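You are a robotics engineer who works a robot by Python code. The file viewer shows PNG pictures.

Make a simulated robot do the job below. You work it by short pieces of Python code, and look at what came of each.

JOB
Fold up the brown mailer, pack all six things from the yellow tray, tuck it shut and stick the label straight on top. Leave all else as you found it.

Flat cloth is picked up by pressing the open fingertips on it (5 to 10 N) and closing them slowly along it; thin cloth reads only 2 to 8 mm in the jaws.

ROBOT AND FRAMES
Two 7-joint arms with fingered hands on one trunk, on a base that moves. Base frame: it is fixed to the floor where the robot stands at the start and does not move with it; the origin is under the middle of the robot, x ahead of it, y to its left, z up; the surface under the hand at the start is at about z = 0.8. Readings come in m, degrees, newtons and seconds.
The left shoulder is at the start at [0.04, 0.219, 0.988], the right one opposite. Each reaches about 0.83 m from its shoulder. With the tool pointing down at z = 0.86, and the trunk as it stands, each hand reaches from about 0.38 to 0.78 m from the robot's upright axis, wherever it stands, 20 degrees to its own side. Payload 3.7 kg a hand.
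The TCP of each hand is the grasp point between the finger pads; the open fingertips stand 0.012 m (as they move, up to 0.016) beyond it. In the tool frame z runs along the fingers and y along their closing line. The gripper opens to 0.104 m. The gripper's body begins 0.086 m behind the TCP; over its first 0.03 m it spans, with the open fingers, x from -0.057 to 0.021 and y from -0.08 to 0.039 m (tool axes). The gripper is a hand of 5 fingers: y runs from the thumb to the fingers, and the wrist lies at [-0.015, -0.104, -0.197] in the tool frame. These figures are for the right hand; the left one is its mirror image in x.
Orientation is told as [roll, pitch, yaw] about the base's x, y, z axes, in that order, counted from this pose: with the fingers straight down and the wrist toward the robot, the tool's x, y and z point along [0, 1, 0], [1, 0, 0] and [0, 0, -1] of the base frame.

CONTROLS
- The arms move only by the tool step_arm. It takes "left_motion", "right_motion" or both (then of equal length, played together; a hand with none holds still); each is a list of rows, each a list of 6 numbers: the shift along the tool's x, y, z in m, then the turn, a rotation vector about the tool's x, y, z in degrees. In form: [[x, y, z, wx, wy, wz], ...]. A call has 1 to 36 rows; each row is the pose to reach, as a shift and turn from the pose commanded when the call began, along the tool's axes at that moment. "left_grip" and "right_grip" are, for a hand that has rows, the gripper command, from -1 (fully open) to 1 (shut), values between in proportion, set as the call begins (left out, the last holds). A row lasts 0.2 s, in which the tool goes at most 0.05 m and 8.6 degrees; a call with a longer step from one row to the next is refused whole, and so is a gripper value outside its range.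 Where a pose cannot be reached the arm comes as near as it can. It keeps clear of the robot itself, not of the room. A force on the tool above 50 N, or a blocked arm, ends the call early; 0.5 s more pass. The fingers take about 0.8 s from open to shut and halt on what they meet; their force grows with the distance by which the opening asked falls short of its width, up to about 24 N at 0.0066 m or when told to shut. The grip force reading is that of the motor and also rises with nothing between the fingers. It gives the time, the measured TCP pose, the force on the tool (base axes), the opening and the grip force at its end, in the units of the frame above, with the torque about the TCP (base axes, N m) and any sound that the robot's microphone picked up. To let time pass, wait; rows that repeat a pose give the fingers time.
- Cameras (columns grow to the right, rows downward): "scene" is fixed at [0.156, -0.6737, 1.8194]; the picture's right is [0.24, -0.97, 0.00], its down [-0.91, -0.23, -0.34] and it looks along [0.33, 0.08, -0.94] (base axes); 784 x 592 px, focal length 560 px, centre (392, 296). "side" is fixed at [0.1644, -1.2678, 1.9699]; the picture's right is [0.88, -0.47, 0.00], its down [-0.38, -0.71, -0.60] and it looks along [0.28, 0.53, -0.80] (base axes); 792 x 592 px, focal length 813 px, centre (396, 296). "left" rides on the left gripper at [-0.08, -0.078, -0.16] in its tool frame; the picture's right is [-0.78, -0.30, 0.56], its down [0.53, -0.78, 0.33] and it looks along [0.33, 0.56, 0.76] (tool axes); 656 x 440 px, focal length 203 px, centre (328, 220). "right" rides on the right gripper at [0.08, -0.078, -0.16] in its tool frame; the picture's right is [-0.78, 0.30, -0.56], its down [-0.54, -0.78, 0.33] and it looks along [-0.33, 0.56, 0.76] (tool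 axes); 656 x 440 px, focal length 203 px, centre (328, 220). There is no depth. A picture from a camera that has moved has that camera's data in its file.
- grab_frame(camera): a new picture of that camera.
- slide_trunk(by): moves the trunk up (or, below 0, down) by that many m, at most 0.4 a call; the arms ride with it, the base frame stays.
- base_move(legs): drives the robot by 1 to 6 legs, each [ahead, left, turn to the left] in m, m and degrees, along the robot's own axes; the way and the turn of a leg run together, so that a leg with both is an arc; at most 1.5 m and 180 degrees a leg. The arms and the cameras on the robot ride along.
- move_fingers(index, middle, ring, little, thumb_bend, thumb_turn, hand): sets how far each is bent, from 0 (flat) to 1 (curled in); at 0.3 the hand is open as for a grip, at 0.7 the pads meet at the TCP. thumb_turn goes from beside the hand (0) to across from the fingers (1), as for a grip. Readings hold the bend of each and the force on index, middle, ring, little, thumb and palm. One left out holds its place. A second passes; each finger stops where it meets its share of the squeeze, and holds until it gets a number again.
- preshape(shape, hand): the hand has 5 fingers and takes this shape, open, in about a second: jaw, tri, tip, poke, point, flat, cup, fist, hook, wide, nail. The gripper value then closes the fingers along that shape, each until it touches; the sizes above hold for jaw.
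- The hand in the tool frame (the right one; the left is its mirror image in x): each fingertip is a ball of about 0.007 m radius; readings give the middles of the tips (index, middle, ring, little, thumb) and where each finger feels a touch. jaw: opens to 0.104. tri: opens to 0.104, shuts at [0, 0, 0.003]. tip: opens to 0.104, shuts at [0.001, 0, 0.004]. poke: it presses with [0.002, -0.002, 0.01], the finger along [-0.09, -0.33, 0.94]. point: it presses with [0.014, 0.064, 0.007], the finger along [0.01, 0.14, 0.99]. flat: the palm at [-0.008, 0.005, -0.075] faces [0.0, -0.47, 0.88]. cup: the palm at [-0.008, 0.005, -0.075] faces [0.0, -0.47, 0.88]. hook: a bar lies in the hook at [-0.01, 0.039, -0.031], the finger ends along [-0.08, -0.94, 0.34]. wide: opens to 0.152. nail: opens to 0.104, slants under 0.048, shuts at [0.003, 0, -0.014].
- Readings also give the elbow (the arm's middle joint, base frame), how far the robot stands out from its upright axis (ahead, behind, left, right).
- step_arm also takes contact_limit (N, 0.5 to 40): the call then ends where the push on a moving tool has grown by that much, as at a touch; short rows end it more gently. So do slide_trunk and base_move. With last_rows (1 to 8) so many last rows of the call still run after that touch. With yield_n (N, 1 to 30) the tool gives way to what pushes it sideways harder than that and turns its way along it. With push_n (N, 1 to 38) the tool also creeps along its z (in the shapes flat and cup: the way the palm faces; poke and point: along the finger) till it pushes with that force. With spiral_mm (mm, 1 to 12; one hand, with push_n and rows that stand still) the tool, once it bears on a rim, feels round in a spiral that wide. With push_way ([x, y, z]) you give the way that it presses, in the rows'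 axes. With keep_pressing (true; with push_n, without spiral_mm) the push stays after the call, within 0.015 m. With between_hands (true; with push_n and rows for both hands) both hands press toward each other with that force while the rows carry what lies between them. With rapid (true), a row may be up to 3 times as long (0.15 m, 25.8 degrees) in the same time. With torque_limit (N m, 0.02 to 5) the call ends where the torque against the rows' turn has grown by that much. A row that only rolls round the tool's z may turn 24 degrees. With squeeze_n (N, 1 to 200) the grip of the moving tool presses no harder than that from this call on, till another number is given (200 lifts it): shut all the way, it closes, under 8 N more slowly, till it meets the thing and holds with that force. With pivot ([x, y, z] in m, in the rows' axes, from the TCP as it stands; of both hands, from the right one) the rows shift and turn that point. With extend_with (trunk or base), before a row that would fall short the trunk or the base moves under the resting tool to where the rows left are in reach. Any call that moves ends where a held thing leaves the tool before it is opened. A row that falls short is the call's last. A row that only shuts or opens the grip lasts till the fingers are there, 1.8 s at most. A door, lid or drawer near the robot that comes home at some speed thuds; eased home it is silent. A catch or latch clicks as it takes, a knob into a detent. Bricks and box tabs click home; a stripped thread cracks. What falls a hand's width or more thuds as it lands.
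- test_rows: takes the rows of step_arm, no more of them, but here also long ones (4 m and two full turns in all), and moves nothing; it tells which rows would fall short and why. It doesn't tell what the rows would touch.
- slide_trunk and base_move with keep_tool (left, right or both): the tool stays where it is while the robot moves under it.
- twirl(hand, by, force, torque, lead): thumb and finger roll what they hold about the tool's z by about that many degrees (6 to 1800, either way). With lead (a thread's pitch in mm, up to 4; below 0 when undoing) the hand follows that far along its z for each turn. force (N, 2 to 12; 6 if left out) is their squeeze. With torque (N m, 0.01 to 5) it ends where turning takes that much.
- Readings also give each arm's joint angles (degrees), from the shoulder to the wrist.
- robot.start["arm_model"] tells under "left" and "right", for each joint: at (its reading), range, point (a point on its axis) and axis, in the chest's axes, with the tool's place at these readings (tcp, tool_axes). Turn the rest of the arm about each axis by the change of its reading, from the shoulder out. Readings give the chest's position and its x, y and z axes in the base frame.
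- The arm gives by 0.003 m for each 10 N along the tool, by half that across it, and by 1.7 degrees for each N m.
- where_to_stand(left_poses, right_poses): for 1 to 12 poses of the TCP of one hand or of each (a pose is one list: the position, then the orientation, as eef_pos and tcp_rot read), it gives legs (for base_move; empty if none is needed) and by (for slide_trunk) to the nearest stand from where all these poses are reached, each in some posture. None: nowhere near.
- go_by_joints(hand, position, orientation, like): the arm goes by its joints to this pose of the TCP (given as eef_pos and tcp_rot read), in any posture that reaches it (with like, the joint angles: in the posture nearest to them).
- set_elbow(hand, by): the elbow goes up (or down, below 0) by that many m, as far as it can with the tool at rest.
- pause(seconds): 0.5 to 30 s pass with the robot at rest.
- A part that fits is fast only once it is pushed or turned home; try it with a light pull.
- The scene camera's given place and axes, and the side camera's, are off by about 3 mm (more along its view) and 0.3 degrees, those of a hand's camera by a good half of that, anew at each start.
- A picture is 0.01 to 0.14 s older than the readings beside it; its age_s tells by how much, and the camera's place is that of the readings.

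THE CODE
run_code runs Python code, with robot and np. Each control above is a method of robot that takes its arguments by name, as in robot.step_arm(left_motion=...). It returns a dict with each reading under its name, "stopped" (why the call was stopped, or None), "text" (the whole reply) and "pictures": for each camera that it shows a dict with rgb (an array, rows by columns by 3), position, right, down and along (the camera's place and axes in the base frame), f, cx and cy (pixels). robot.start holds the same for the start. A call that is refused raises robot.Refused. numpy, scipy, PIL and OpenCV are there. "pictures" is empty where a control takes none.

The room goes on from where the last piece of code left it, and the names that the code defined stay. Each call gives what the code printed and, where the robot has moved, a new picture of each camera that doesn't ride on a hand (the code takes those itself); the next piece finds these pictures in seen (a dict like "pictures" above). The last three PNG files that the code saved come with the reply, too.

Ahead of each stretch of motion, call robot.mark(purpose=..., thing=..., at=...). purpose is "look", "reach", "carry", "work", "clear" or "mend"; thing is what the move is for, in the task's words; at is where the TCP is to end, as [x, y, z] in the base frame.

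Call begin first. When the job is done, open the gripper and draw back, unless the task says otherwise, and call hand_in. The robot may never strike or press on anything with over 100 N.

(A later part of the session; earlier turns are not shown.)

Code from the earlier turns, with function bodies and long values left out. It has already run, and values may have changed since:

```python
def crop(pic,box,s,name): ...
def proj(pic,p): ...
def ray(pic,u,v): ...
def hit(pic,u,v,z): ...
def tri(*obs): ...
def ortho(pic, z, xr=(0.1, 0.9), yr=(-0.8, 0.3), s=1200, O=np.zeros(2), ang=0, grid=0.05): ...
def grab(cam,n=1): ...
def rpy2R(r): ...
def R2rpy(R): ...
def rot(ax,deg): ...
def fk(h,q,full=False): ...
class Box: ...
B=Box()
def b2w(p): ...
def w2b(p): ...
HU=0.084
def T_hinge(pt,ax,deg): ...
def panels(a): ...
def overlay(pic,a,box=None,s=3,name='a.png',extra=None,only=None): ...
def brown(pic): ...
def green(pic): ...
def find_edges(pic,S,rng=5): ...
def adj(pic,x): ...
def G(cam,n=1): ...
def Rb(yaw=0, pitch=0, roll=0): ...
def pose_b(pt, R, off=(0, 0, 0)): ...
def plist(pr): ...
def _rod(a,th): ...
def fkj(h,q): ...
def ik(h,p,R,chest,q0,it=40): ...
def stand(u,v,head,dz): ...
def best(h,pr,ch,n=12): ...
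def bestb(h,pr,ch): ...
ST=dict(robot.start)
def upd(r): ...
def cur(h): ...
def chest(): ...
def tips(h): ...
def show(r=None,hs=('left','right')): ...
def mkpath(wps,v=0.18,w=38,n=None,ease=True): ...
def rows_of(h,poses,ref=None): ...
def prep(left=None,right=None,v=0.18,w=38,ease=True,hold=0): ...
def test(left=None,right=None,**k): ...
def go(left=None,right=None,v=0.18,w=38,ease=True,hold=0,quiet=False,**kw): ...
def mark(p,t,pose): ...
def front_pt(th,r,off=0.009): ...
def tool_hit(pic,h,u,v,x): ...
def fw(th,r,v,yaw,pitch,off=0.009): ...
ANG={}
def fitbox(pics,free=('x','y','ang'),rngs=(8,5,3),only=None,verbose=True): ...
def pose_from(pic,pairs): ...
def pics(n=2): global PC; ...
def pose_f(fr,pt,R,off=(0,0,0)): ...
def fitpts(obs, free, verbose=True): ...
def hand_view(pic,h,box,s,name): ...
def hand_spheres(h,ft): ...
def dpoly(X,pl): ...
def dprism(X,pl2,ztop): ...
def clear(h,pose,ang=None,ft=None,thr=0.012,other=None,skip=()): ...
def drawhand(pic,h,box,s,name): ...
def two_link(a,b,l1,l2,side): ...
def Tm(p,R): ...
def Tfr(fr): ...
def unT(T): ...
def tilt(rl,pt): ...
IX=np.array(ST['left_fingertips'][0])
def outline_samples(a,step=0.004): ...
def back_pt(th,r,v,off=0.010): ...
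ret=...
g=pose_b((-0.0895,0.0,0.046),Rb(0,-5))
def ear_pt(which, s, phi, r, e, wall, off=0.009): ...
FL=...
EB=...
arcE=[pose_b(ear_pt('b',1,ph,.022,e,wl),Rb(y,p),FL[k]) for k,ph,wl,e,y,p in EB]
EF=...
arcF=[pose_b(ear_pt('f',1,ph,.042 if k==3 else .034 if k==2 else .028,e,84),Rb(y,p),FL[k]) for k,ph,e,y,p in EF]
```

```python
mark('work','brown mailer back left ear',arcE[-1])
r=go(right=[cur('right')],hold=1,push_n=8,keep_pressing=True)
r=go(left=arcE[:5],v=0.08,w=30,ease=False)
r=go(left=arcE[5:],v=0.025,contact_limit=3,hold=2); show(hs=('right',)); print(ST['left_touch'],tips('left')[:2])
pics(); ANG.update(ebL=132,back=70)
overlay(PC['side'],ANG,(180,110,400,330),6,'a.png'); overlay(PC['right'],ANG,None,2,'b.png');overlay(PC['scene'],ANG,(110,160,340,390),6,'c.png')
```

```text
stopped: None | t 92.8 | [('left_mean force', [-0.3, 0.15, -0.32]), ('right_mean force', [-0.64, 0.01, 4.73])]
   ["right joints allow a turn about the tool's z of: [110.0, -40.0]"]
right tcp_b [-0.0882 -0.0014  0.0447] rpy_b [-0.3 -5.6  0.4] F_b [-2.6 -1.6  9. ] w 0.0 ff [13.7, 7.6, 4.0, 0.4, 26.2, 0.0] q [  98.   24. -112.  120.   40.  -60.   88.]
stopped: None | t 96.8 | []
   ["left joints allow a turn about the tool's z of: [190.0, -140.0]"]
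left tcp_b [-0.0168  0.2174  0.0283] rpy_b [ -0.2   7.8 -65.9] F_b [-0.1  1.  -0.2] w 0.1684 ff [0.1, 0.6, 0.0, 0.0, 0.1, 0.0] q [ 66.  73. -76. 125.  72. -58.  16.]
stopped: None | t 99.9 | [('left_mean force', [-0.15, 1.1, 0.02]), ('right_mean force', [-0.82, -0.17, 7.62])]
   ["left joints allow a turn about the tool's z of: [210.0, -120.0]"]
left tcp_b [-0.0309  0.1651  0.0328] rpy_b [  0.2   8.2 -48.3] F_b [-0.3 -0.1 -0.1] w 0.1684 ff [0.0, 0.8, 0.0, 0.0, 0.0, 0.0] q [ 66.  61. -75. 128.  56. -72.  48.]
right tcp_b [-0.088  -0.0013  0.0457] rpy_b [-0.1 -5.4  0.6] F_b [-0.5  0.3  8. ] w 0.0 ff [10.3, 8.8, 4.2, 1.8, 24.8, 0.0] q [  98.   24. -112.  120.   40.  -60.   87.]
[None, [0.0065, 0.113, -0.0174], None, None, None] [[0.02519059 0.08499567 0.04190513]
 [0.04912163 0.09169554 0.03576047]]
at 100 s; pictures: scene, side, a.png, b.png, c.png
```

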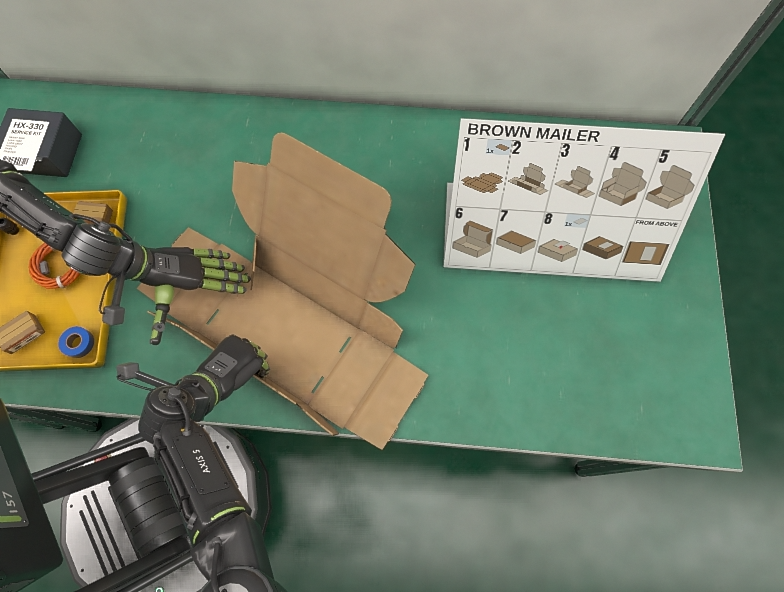

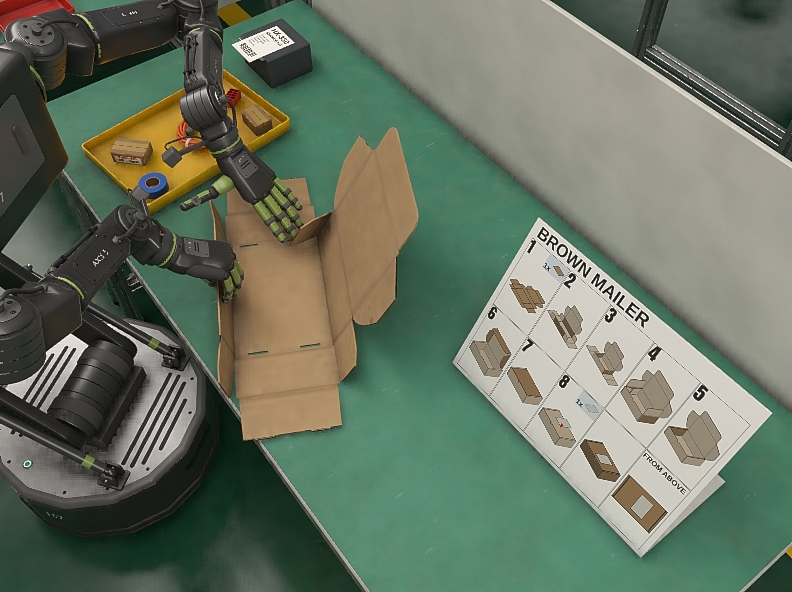

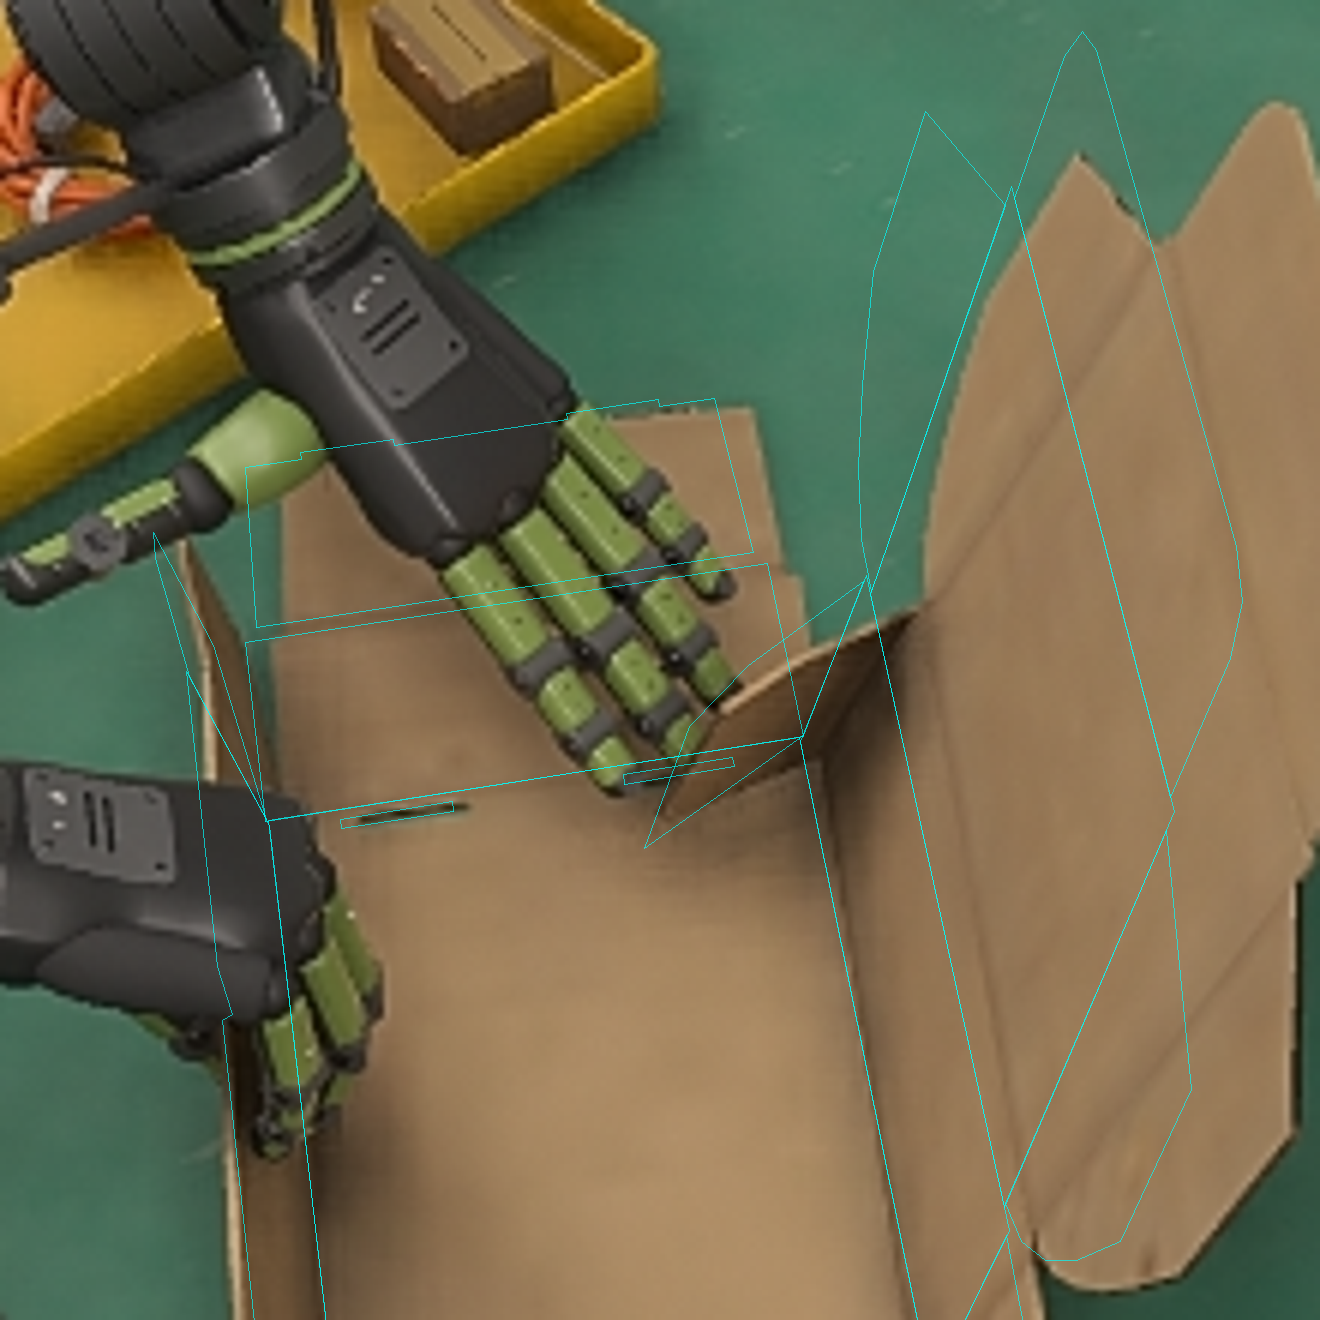

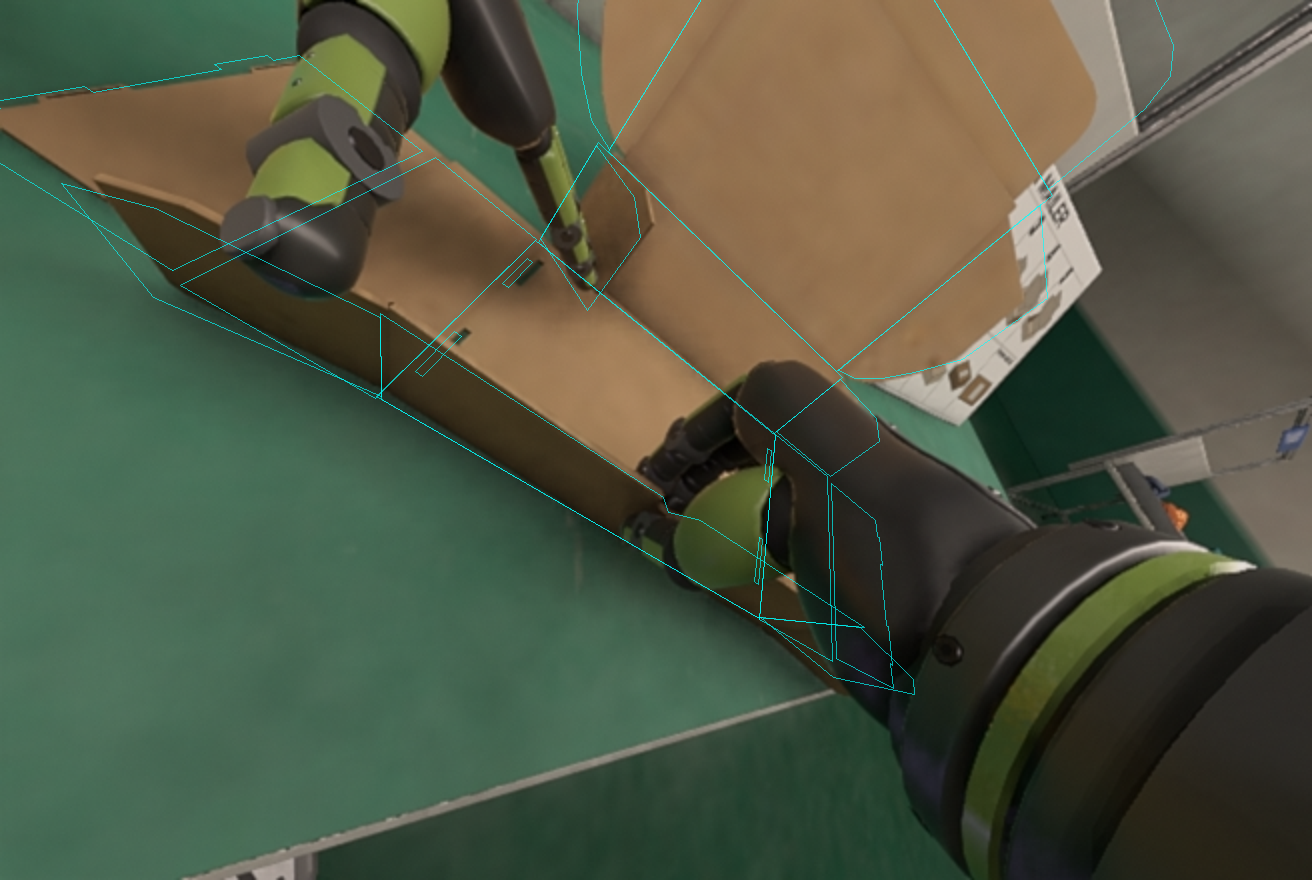

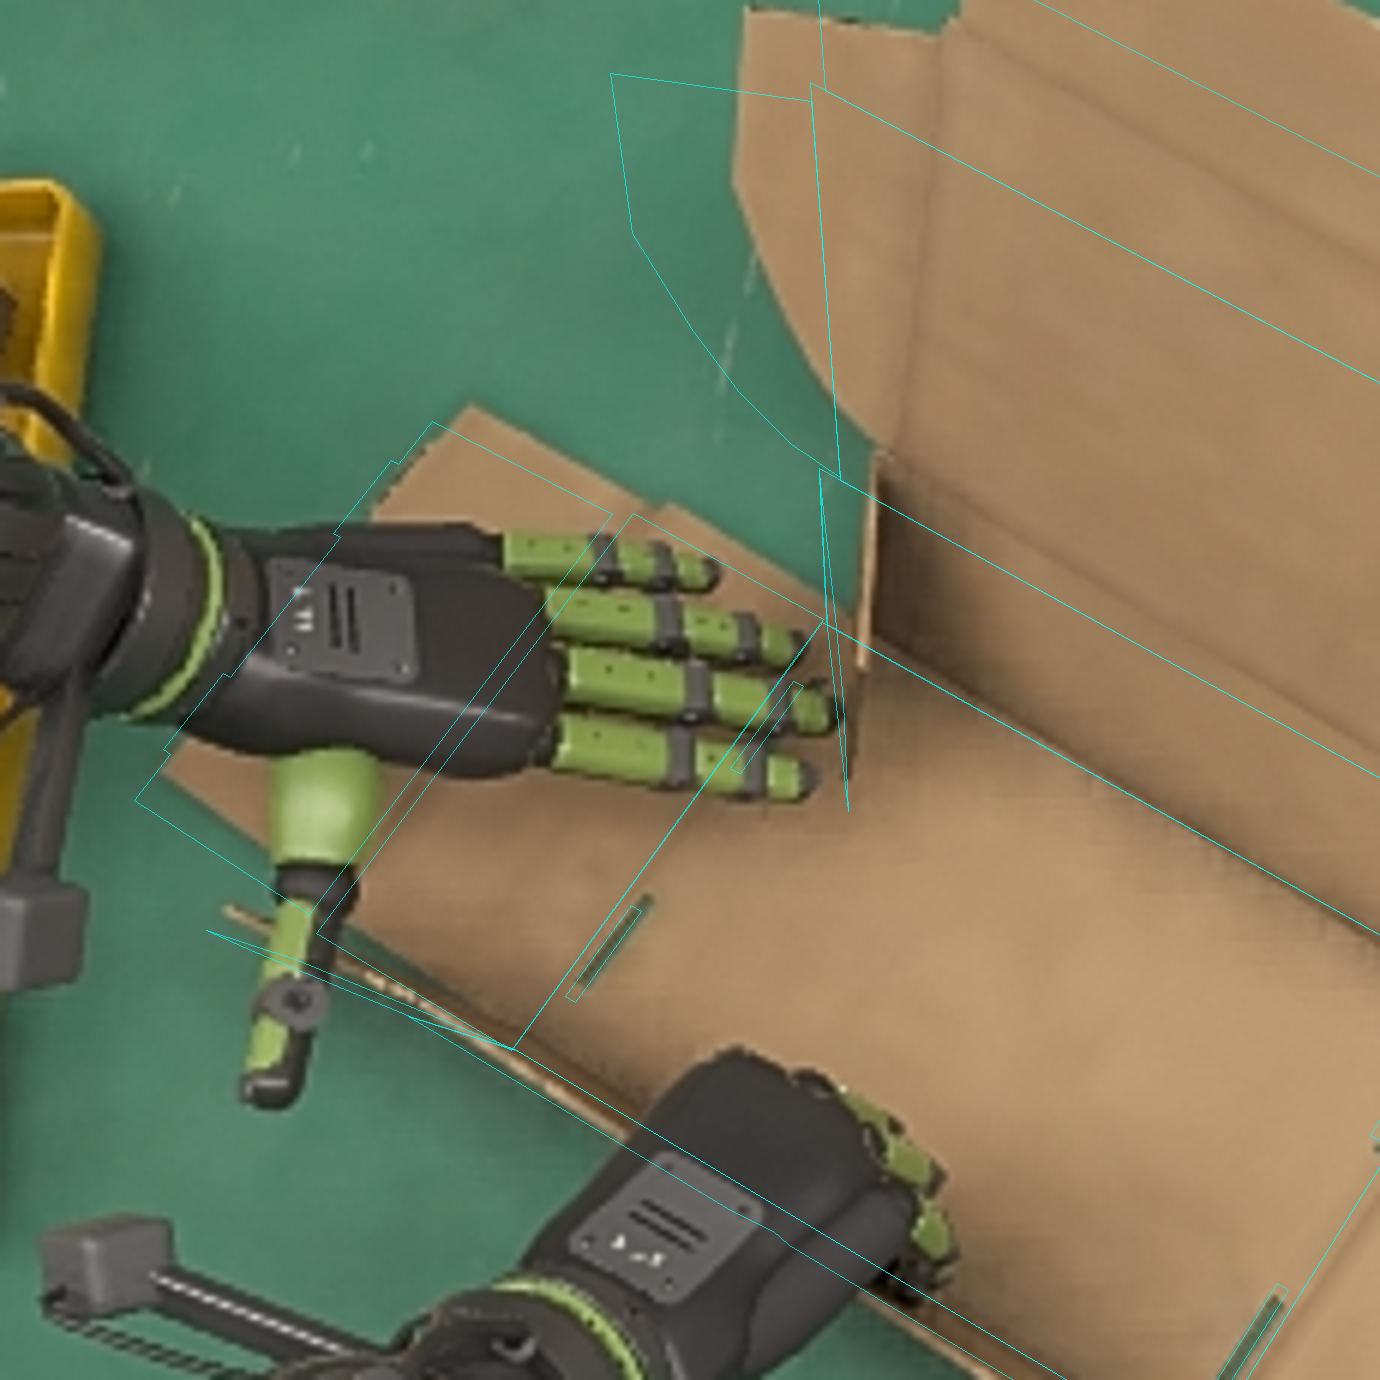

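```python
B.ang-=2.3; B.O=B.O+np.array([0,-0.003,0])
fitbox(PC.values(),('x','y','ang'),(8,5,3),only=['iR','iL','oR','oL'])
ANG.update(back=58,ebL=125)
fitbox(PC.values(),('back','lid','dL','front'),(12,8,5,3),only=['lid','tuck','dR','dL','ebR','front','efL','efR'])
fitpts([(PC['scene'],'ebL',3,(110+862/6,160+668/6)),(PC['side'],'ebL',3,(180+810/6,110+655/6)),(PC['side'],'ebL',2,(180+722/6,110+710/6)),(PC['right'],'ebL',2,(326,112))],('ebL',))
overlay(PC['side'],ANG,(180,110,400,330),6,'a.png'); overlay(PC['right'],ANG,None,2,'b.png'); print(tips('left')[1])
```

```text
O [ 0.393  -0.3879  0.8025] ang -17.97 {'front': np.float64(80.5), 'efL': np.float64(-7.8), 'efR': -8, 'back': 70, 'lid': np.float64(2.0), 'dL': np.float64(5.5), 'ebL': 132} n [101, 93, 16, 54] med 0.19
O [ 0.393  -0.3879  0.8025] ang -17.97 {'front': np.float64(78.3), 'efL': np.float64(-7.8), 'efR': -8, 'back': np.float64(62.4), 'lid': np.float64(-1.1), 'dL': np.float64(2.5), 'ebL': 125} n [221, 223, 13, 16] med 0.18
{'ebL': 128.6} [  0.9 -14.   -2.8   1.    0.7   0.2   0.4  -0.1]
[0.04436024 0.09617155 0.03576047]
at 100 s; pictures: a.png, b.png
```

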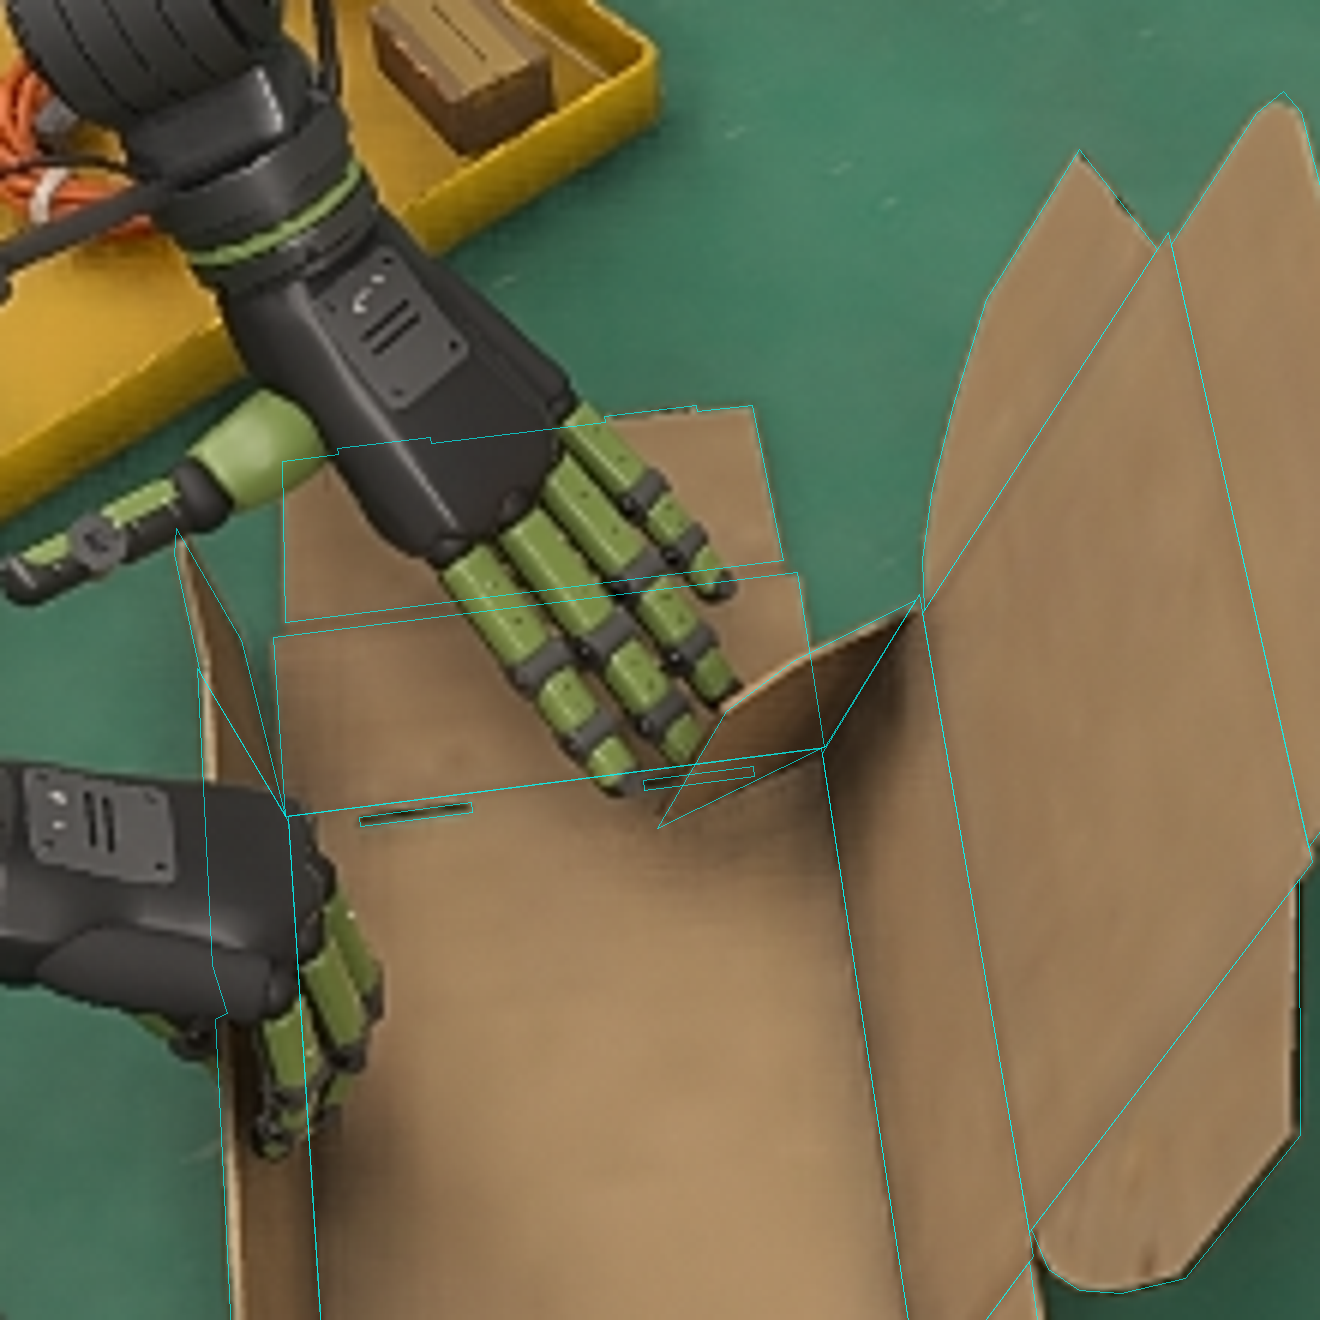

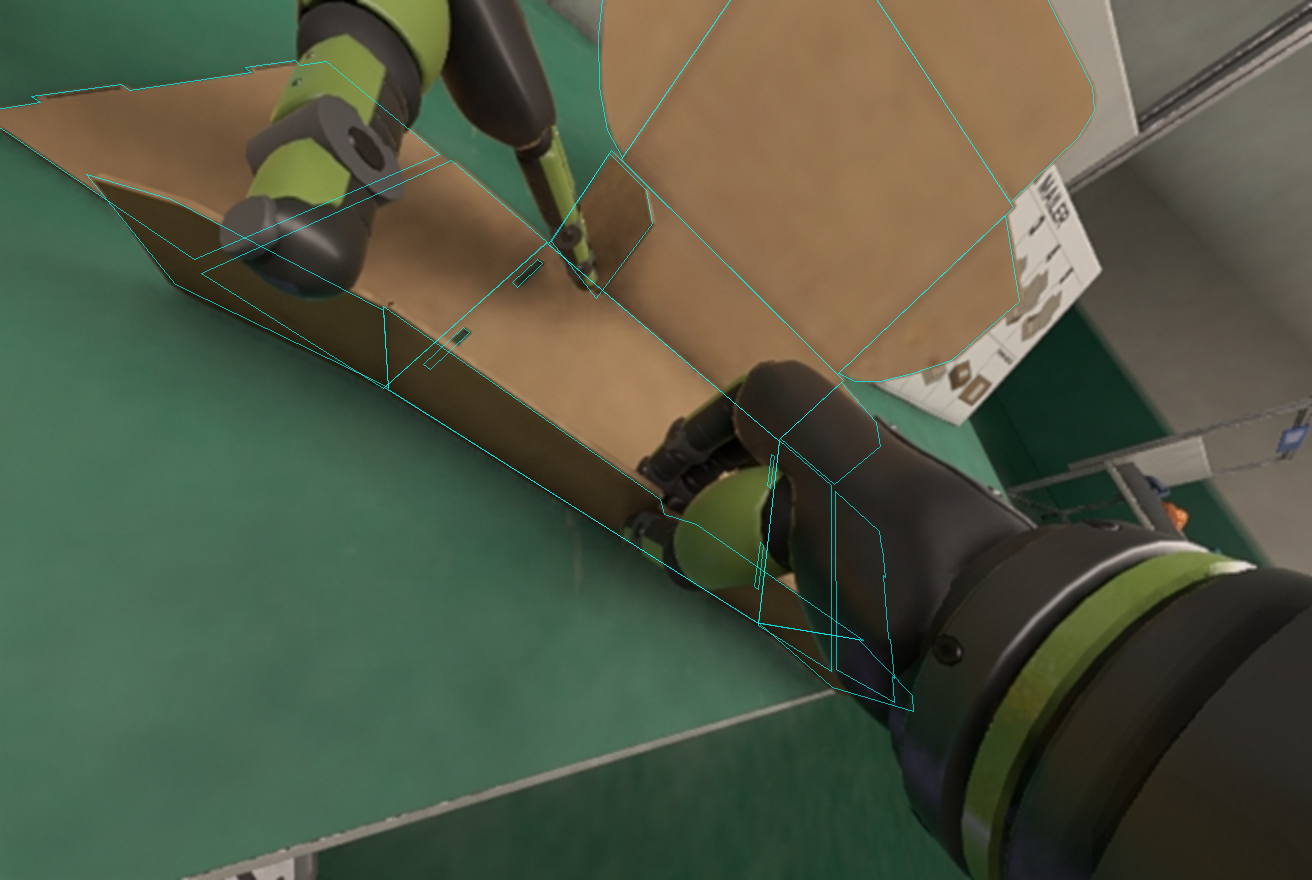

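```python
q1=pose_b(ear_pt('b',1,135,.022,.056,62),Rb(-48,8),FL[1])
out=[q1,pose_b((0.02,0.135,0.04),Rb(-60,6),FL[1]),pose_b((0.0,0.20,0.045),Rb(-78,0),FL[1]),pose_b((-0.03,0.245,0.05),Rb(-90,-4),FL[1])]
for ph,q in zip((135,85,70,70),out): print(clear('left',q,dict(ANG,back=68,ebL=ph),other=(cur('right'),None),thr=0.01))
mark('clear','brown mailer back left ear',out[-1])
r=go(left=out,v=0.1,w=35)
Tg=np.linalg.inv(Tfr((B.O,B.ang)))@Tm(*cur('right')); show(hs=('right',))
B2=(np.array([0.415,-0.42,0.8025]),-23.)
t=unT(Tfr(B2)@Tg); t=(t[0]+[0,0,0.004],t[1])
mark('carry','brown mailer',t)
r=go(right=[t],v=0.05)
r=go(right=[cur('right')],hold=1,push_n=10,keep_pressing=True)
B.O=B2[0].copy();B.ang=B2[1]+1
pics(); ANG.update(ebL=70,back=70,lid=0,front=80)
fitbox(PC.values(),('x','y','ang'),(10,8,5,3),only=['iR','iL','oR','oL'])
fitbox(PC.values(),('back','lid','dL','front'),(12,8,5,3),only=['lid','tuck','dR','dL','ebR','front','efL','efR'])
overlay(PC['side'],ANG,(180,110,460,460),4,'a.png'); overlay(PC['right'],ANG,None,2,'b.png');overlay(PC['left'],ANG,None,2,'c.png'); show()
```

```text
ebL:{'middletip': -1, 'ringtip': 7}
ebL:{'middletip': -6, 'middle': 3}


stopped: None | t 103.5 | []
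   ["left joints allow a turn about the tool's z of: [160.0, -30.0]"]
left tcp_b [-0.0401  0.3478  0.0235] rpy_b [ -0.1  -4.1 -90. ] F_b [0.5 0.2 0.8] w 0.1684 ff [0.1, 0.0, 0.0, 0.1, 0.0, 0.1] q [ 58.  98. -79. 116. 125. -46. -68.]
right tcp_b [-0.0912 -0.0005  0.0438] rpy_b [-0.2 -5.4  2.9] F_b [-1.4  0.6  6.9] w 0.0 ff [9.2, 9.6, 4.6, 2.2, 26.2, 0.0] q [  98.   24. -112.  120.   40.  -60.   87.]
stopped: None | t 105.0 | []
   ["right joints allow a turn about the tool's z of: [120.0, -40.0]"]
right tcp_b [-0.0609 -0.0168  0.0457] rpy_b [ 0.2 -5.3 -2.2] F_b [-1.6  1.6  2.7] w 0.0 ff [9.4, 9.2, 4.8, 0.3, 25.5, 0.0] q [  98.   23. -112.  114.   43.  -59.   87.]
stopped: None | t 105.9 | [('left_mean force', [0.4, -0.16, -0.07]), ('right_mean force', [-1.22, 1.53, 6.93])]
   ["right joints allow a turn about the tool's z of: [120.0, -40.0]"]
right tcp_b [-0.0612 -0.0178  0.0444] rpy_b [ 0.1 -5.5 -2. ] F_b [-2.2  0.1  9.4] w 0.0 ff [10.7, 7.5, 4.5, 1.1, 26.0, 0.0] q [  97.   22. -112.  114.   42.  -59.   87.]
O [ 0.4058 -0.4253  0.8025] ang -26.75 {'front': 80, 'efL': np.float64(-7.8), 'efR': -8, 'back': 70, 'lid': 0, 'dL': np.float64(2.5), 'ebL': 70} n [57, 44, 1, 17] med 0.3
O [ 0.4058 -0.4253  0.8025] ang -26.75 {'front': np.float64(85.2), 'efL': np.float64(-7.8), 'efR': -8, 'back': np.float64(64.7), 'lid': np.float64(6.1), 'dL': np.float64(-20.5), 'ebL': 70} n [54, 105, 4, 12] med 0.41
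left tcp_b [-0.1219  0.3665  0.0246] rpy_b [ -0.1  -4.1 -81.3] F_b [-0.2  0.8  0.3] w 0.1684 ff [0.0, 0.1, 0.1, 0.0, 0.1, 0.0] q [ 58.  98. -79. 116. 125. -45. -68.]
right tcp_b [-0.086   0.0006  0.0444] rpy_b [ 0.1 -5.5  6.7] F_b [-2.2 -0.2  9.4] w 0.0 ff [10.7, 7.5, 4.5, 1.1, 26.0, 0.0] q [  97.   22. -112.  114.   42.  -59.   87.]
at 106 s; pictures: scene, side, a.png, b.png, c.png
```

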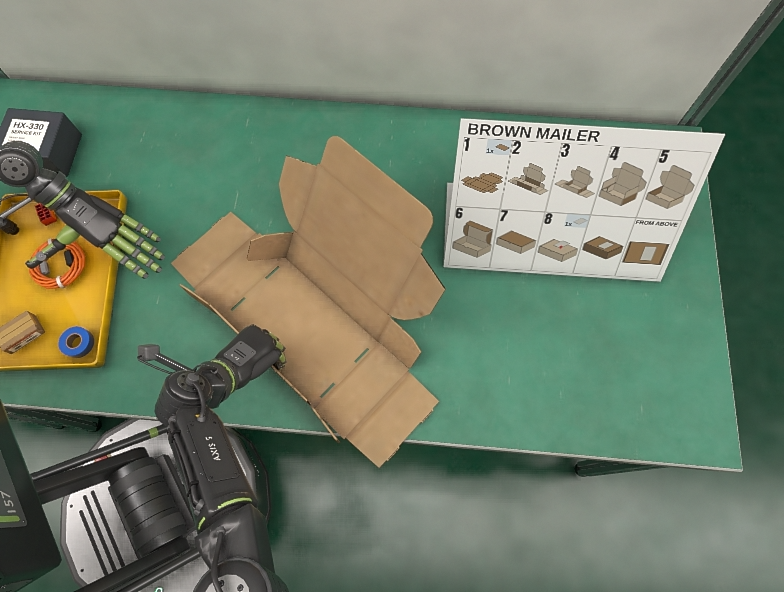

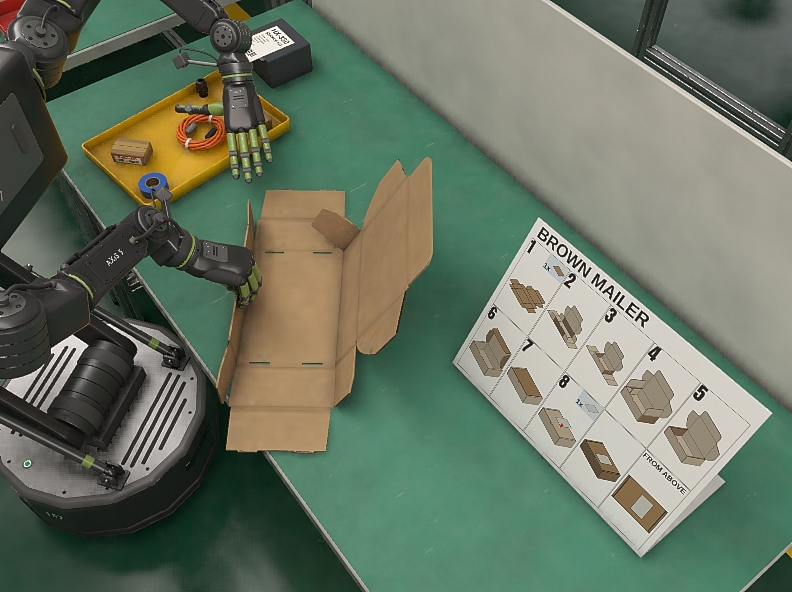

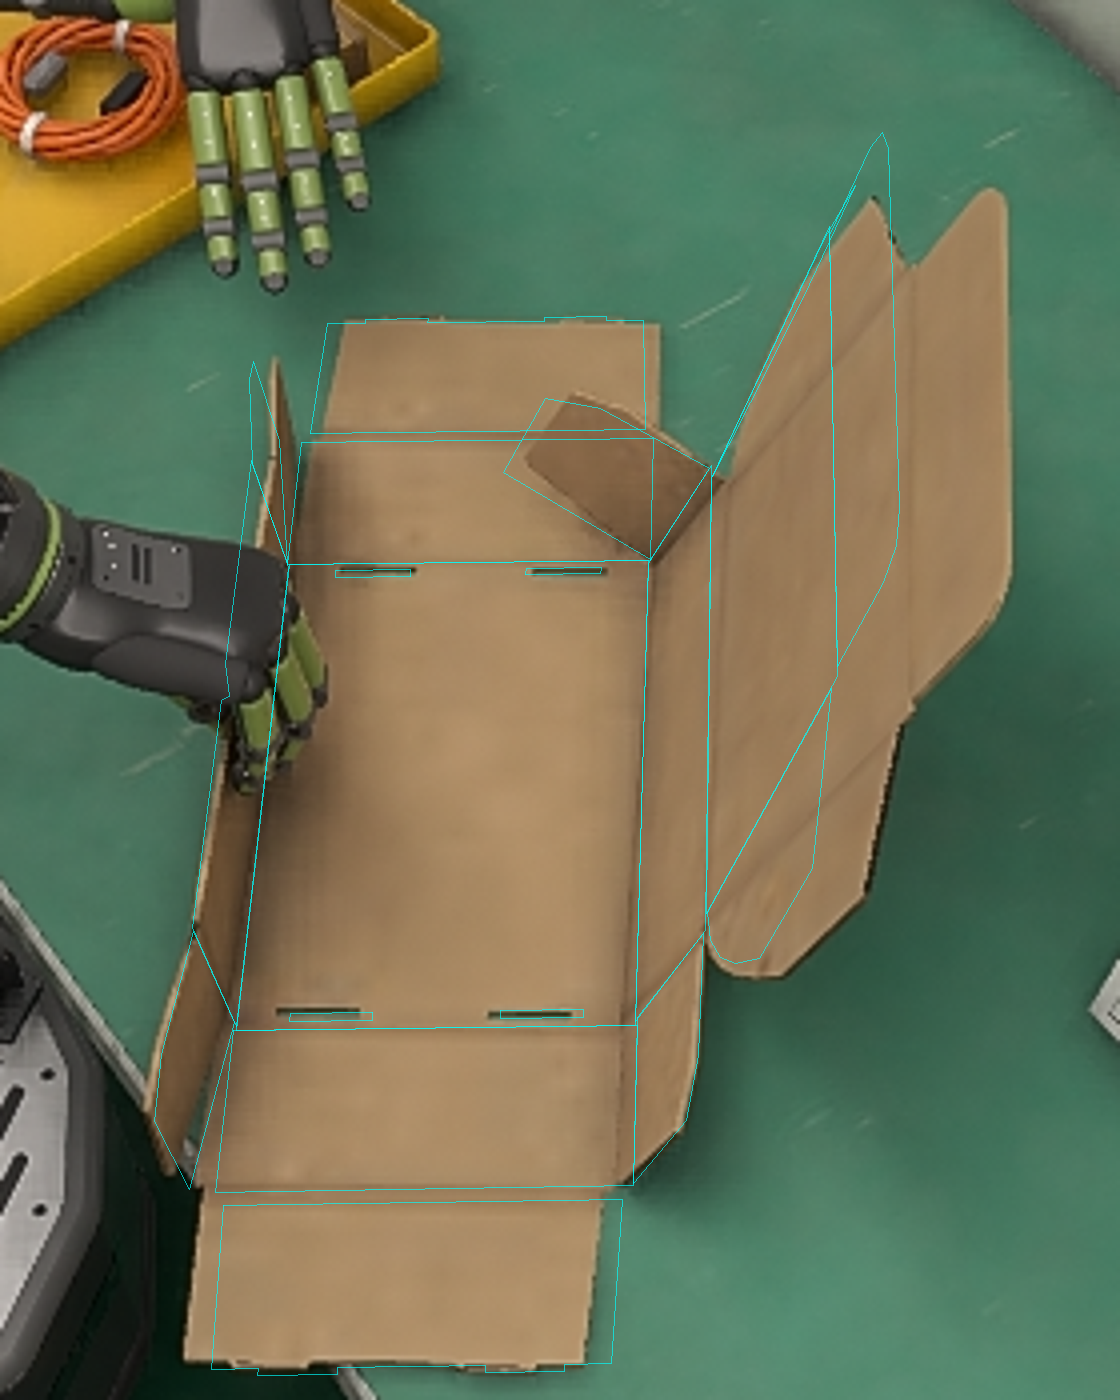

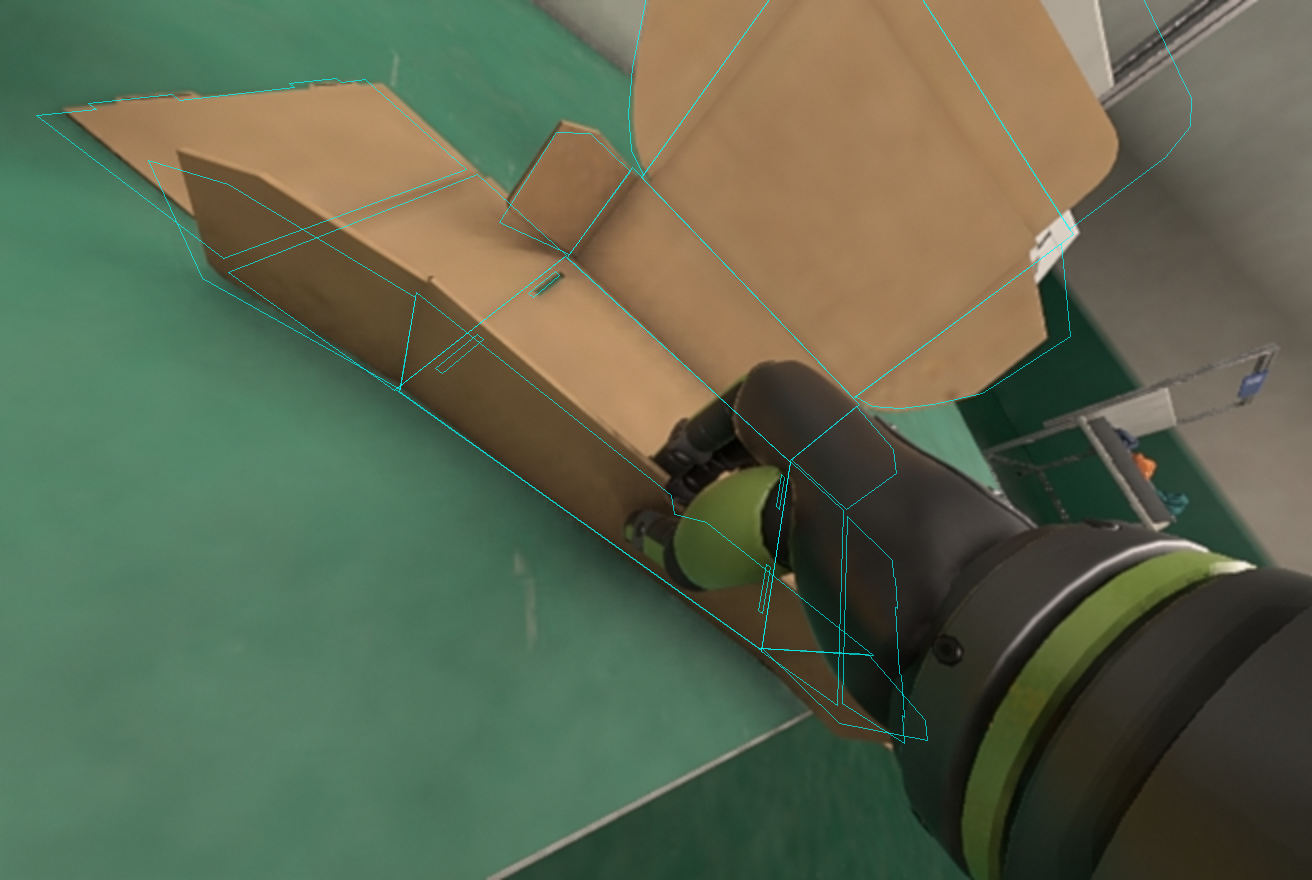

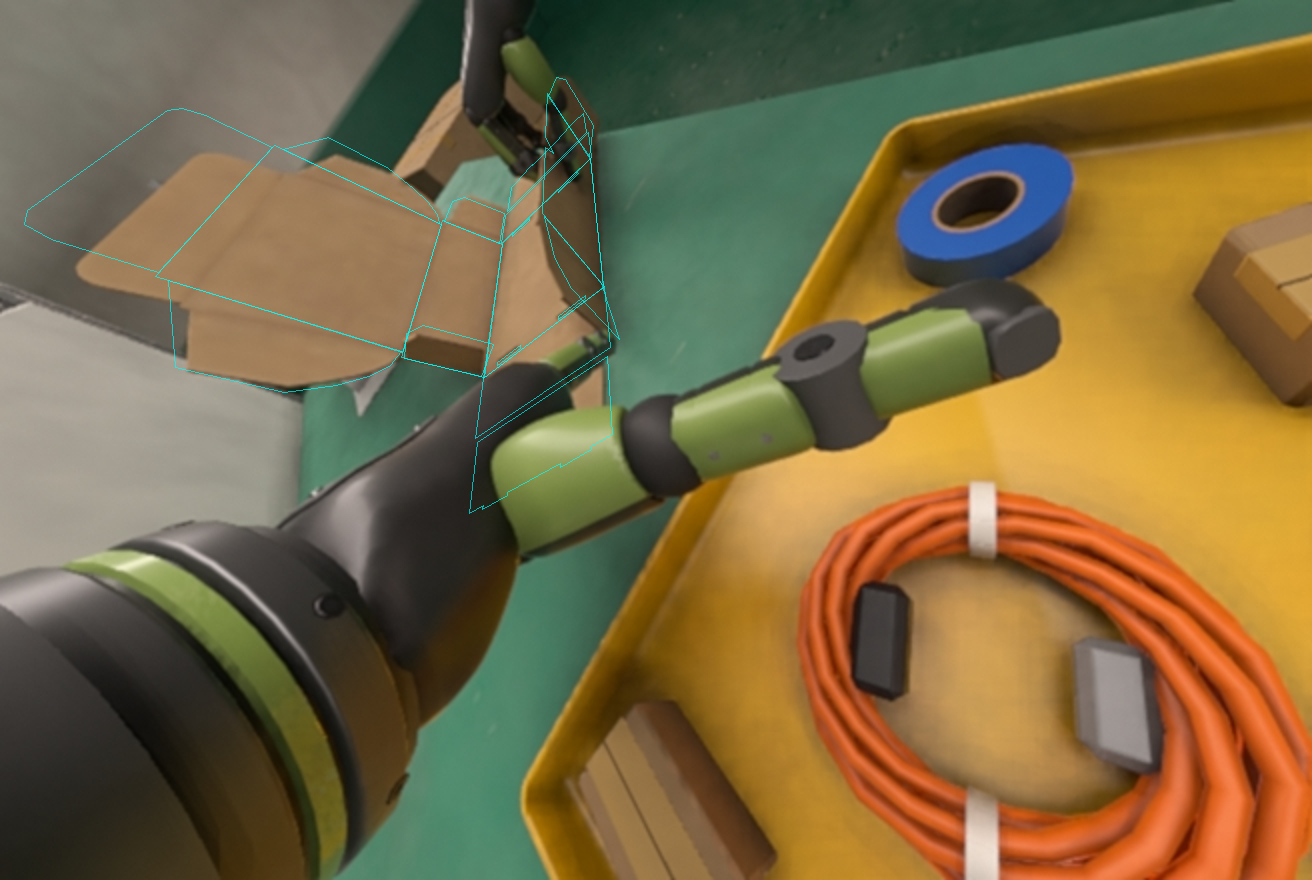

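```python
sd=PC['side']
pose_from(sd,[((-0.0785,-0.284),(180+184/4,110+1360/4)),((0.0785,-0.284),(180+583/4,110+1363/4)),((0.0785,0.284),(180+660/4,110+325/4)),((-0.0785,0.284),(180+343/4,110+321/4))])
fitbox(PC.values(),('x','y','ang'),(5,3),only=['iR','iL','oR','oL'])
ANG.update(back=57,lid=-1,dL=2,front=85,ebL=68)
fitbox(PC.values(),('back','lid','dL','front','efL'),(12,8,5,3),only=['lid','tuck','dR','dL','ebR','front','efL'])
fitpts([(sd,'ebL',2,(180+572/4,110+393/4)),(PC['right'],'ebL',2,(281,61)),(PC['scene'],'ebL',2,(250,238))],('ebL',))
overlay(PC['side'],ANG,(180,110,460,460),4,'a.png'); overlay(PC['right'],ANG,None,2,'b.png');overlay(PC['scene'],ANG,(160,120,460,470),4,'c.png'); show()
PL_tray=PC['left']
```

```text
O [ 0.405  -0.425   0.8025] ang -28.61 {'front': np.float64(85.2), 'efL': np.float64(-7.8), 'efR': -8, 'back': np.float64(64.7), 'lid': np.float64(6.1), 'dL': np.float64(-20.5), 'ebL': 70} n [107, 102, 25, 65] med 0.15
O [ 0.405  -0.425   0.8025] ang -28.61 {'front': np.float64(88.1), 'efL': np.float64(-8.8), 'efR': -8, 'back': np.float64(61.8), 'lid': np.float64(-2.0), 'dL': np.float64(2.4), 'ebL': 68} n [230, 208, 30, 23] med 0.22
{'ebL': 65.1} [-0.5 -0.8 -1.  -0.9  0.3  2.8]
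left tcp_b [-0.1328  0.3625  0.0246] rpy_b [ -0.1  -4.1 -79.4] F_b [-0.2  0.8  0.3] w 0.1684 ff [0.0, 0.1, 0.1, 0.0, 0.1, 0.0] q [ 58.  98. -79. 116. 125. -45. -68.]
right tcp_b [-0.0851 -0.002   0.0444] rpy_b [ 0.1 -5.5  8.6] F_b [-2.2 -0.3  9.4] w 0.0 ff [10.7, 7.5, 4.5, 1.1, 26.0, 0.0] q [  97.   22. -112.  114.   42.  -59.   87.]
at 106 s; pictures: a.png, b.png, c.png
```

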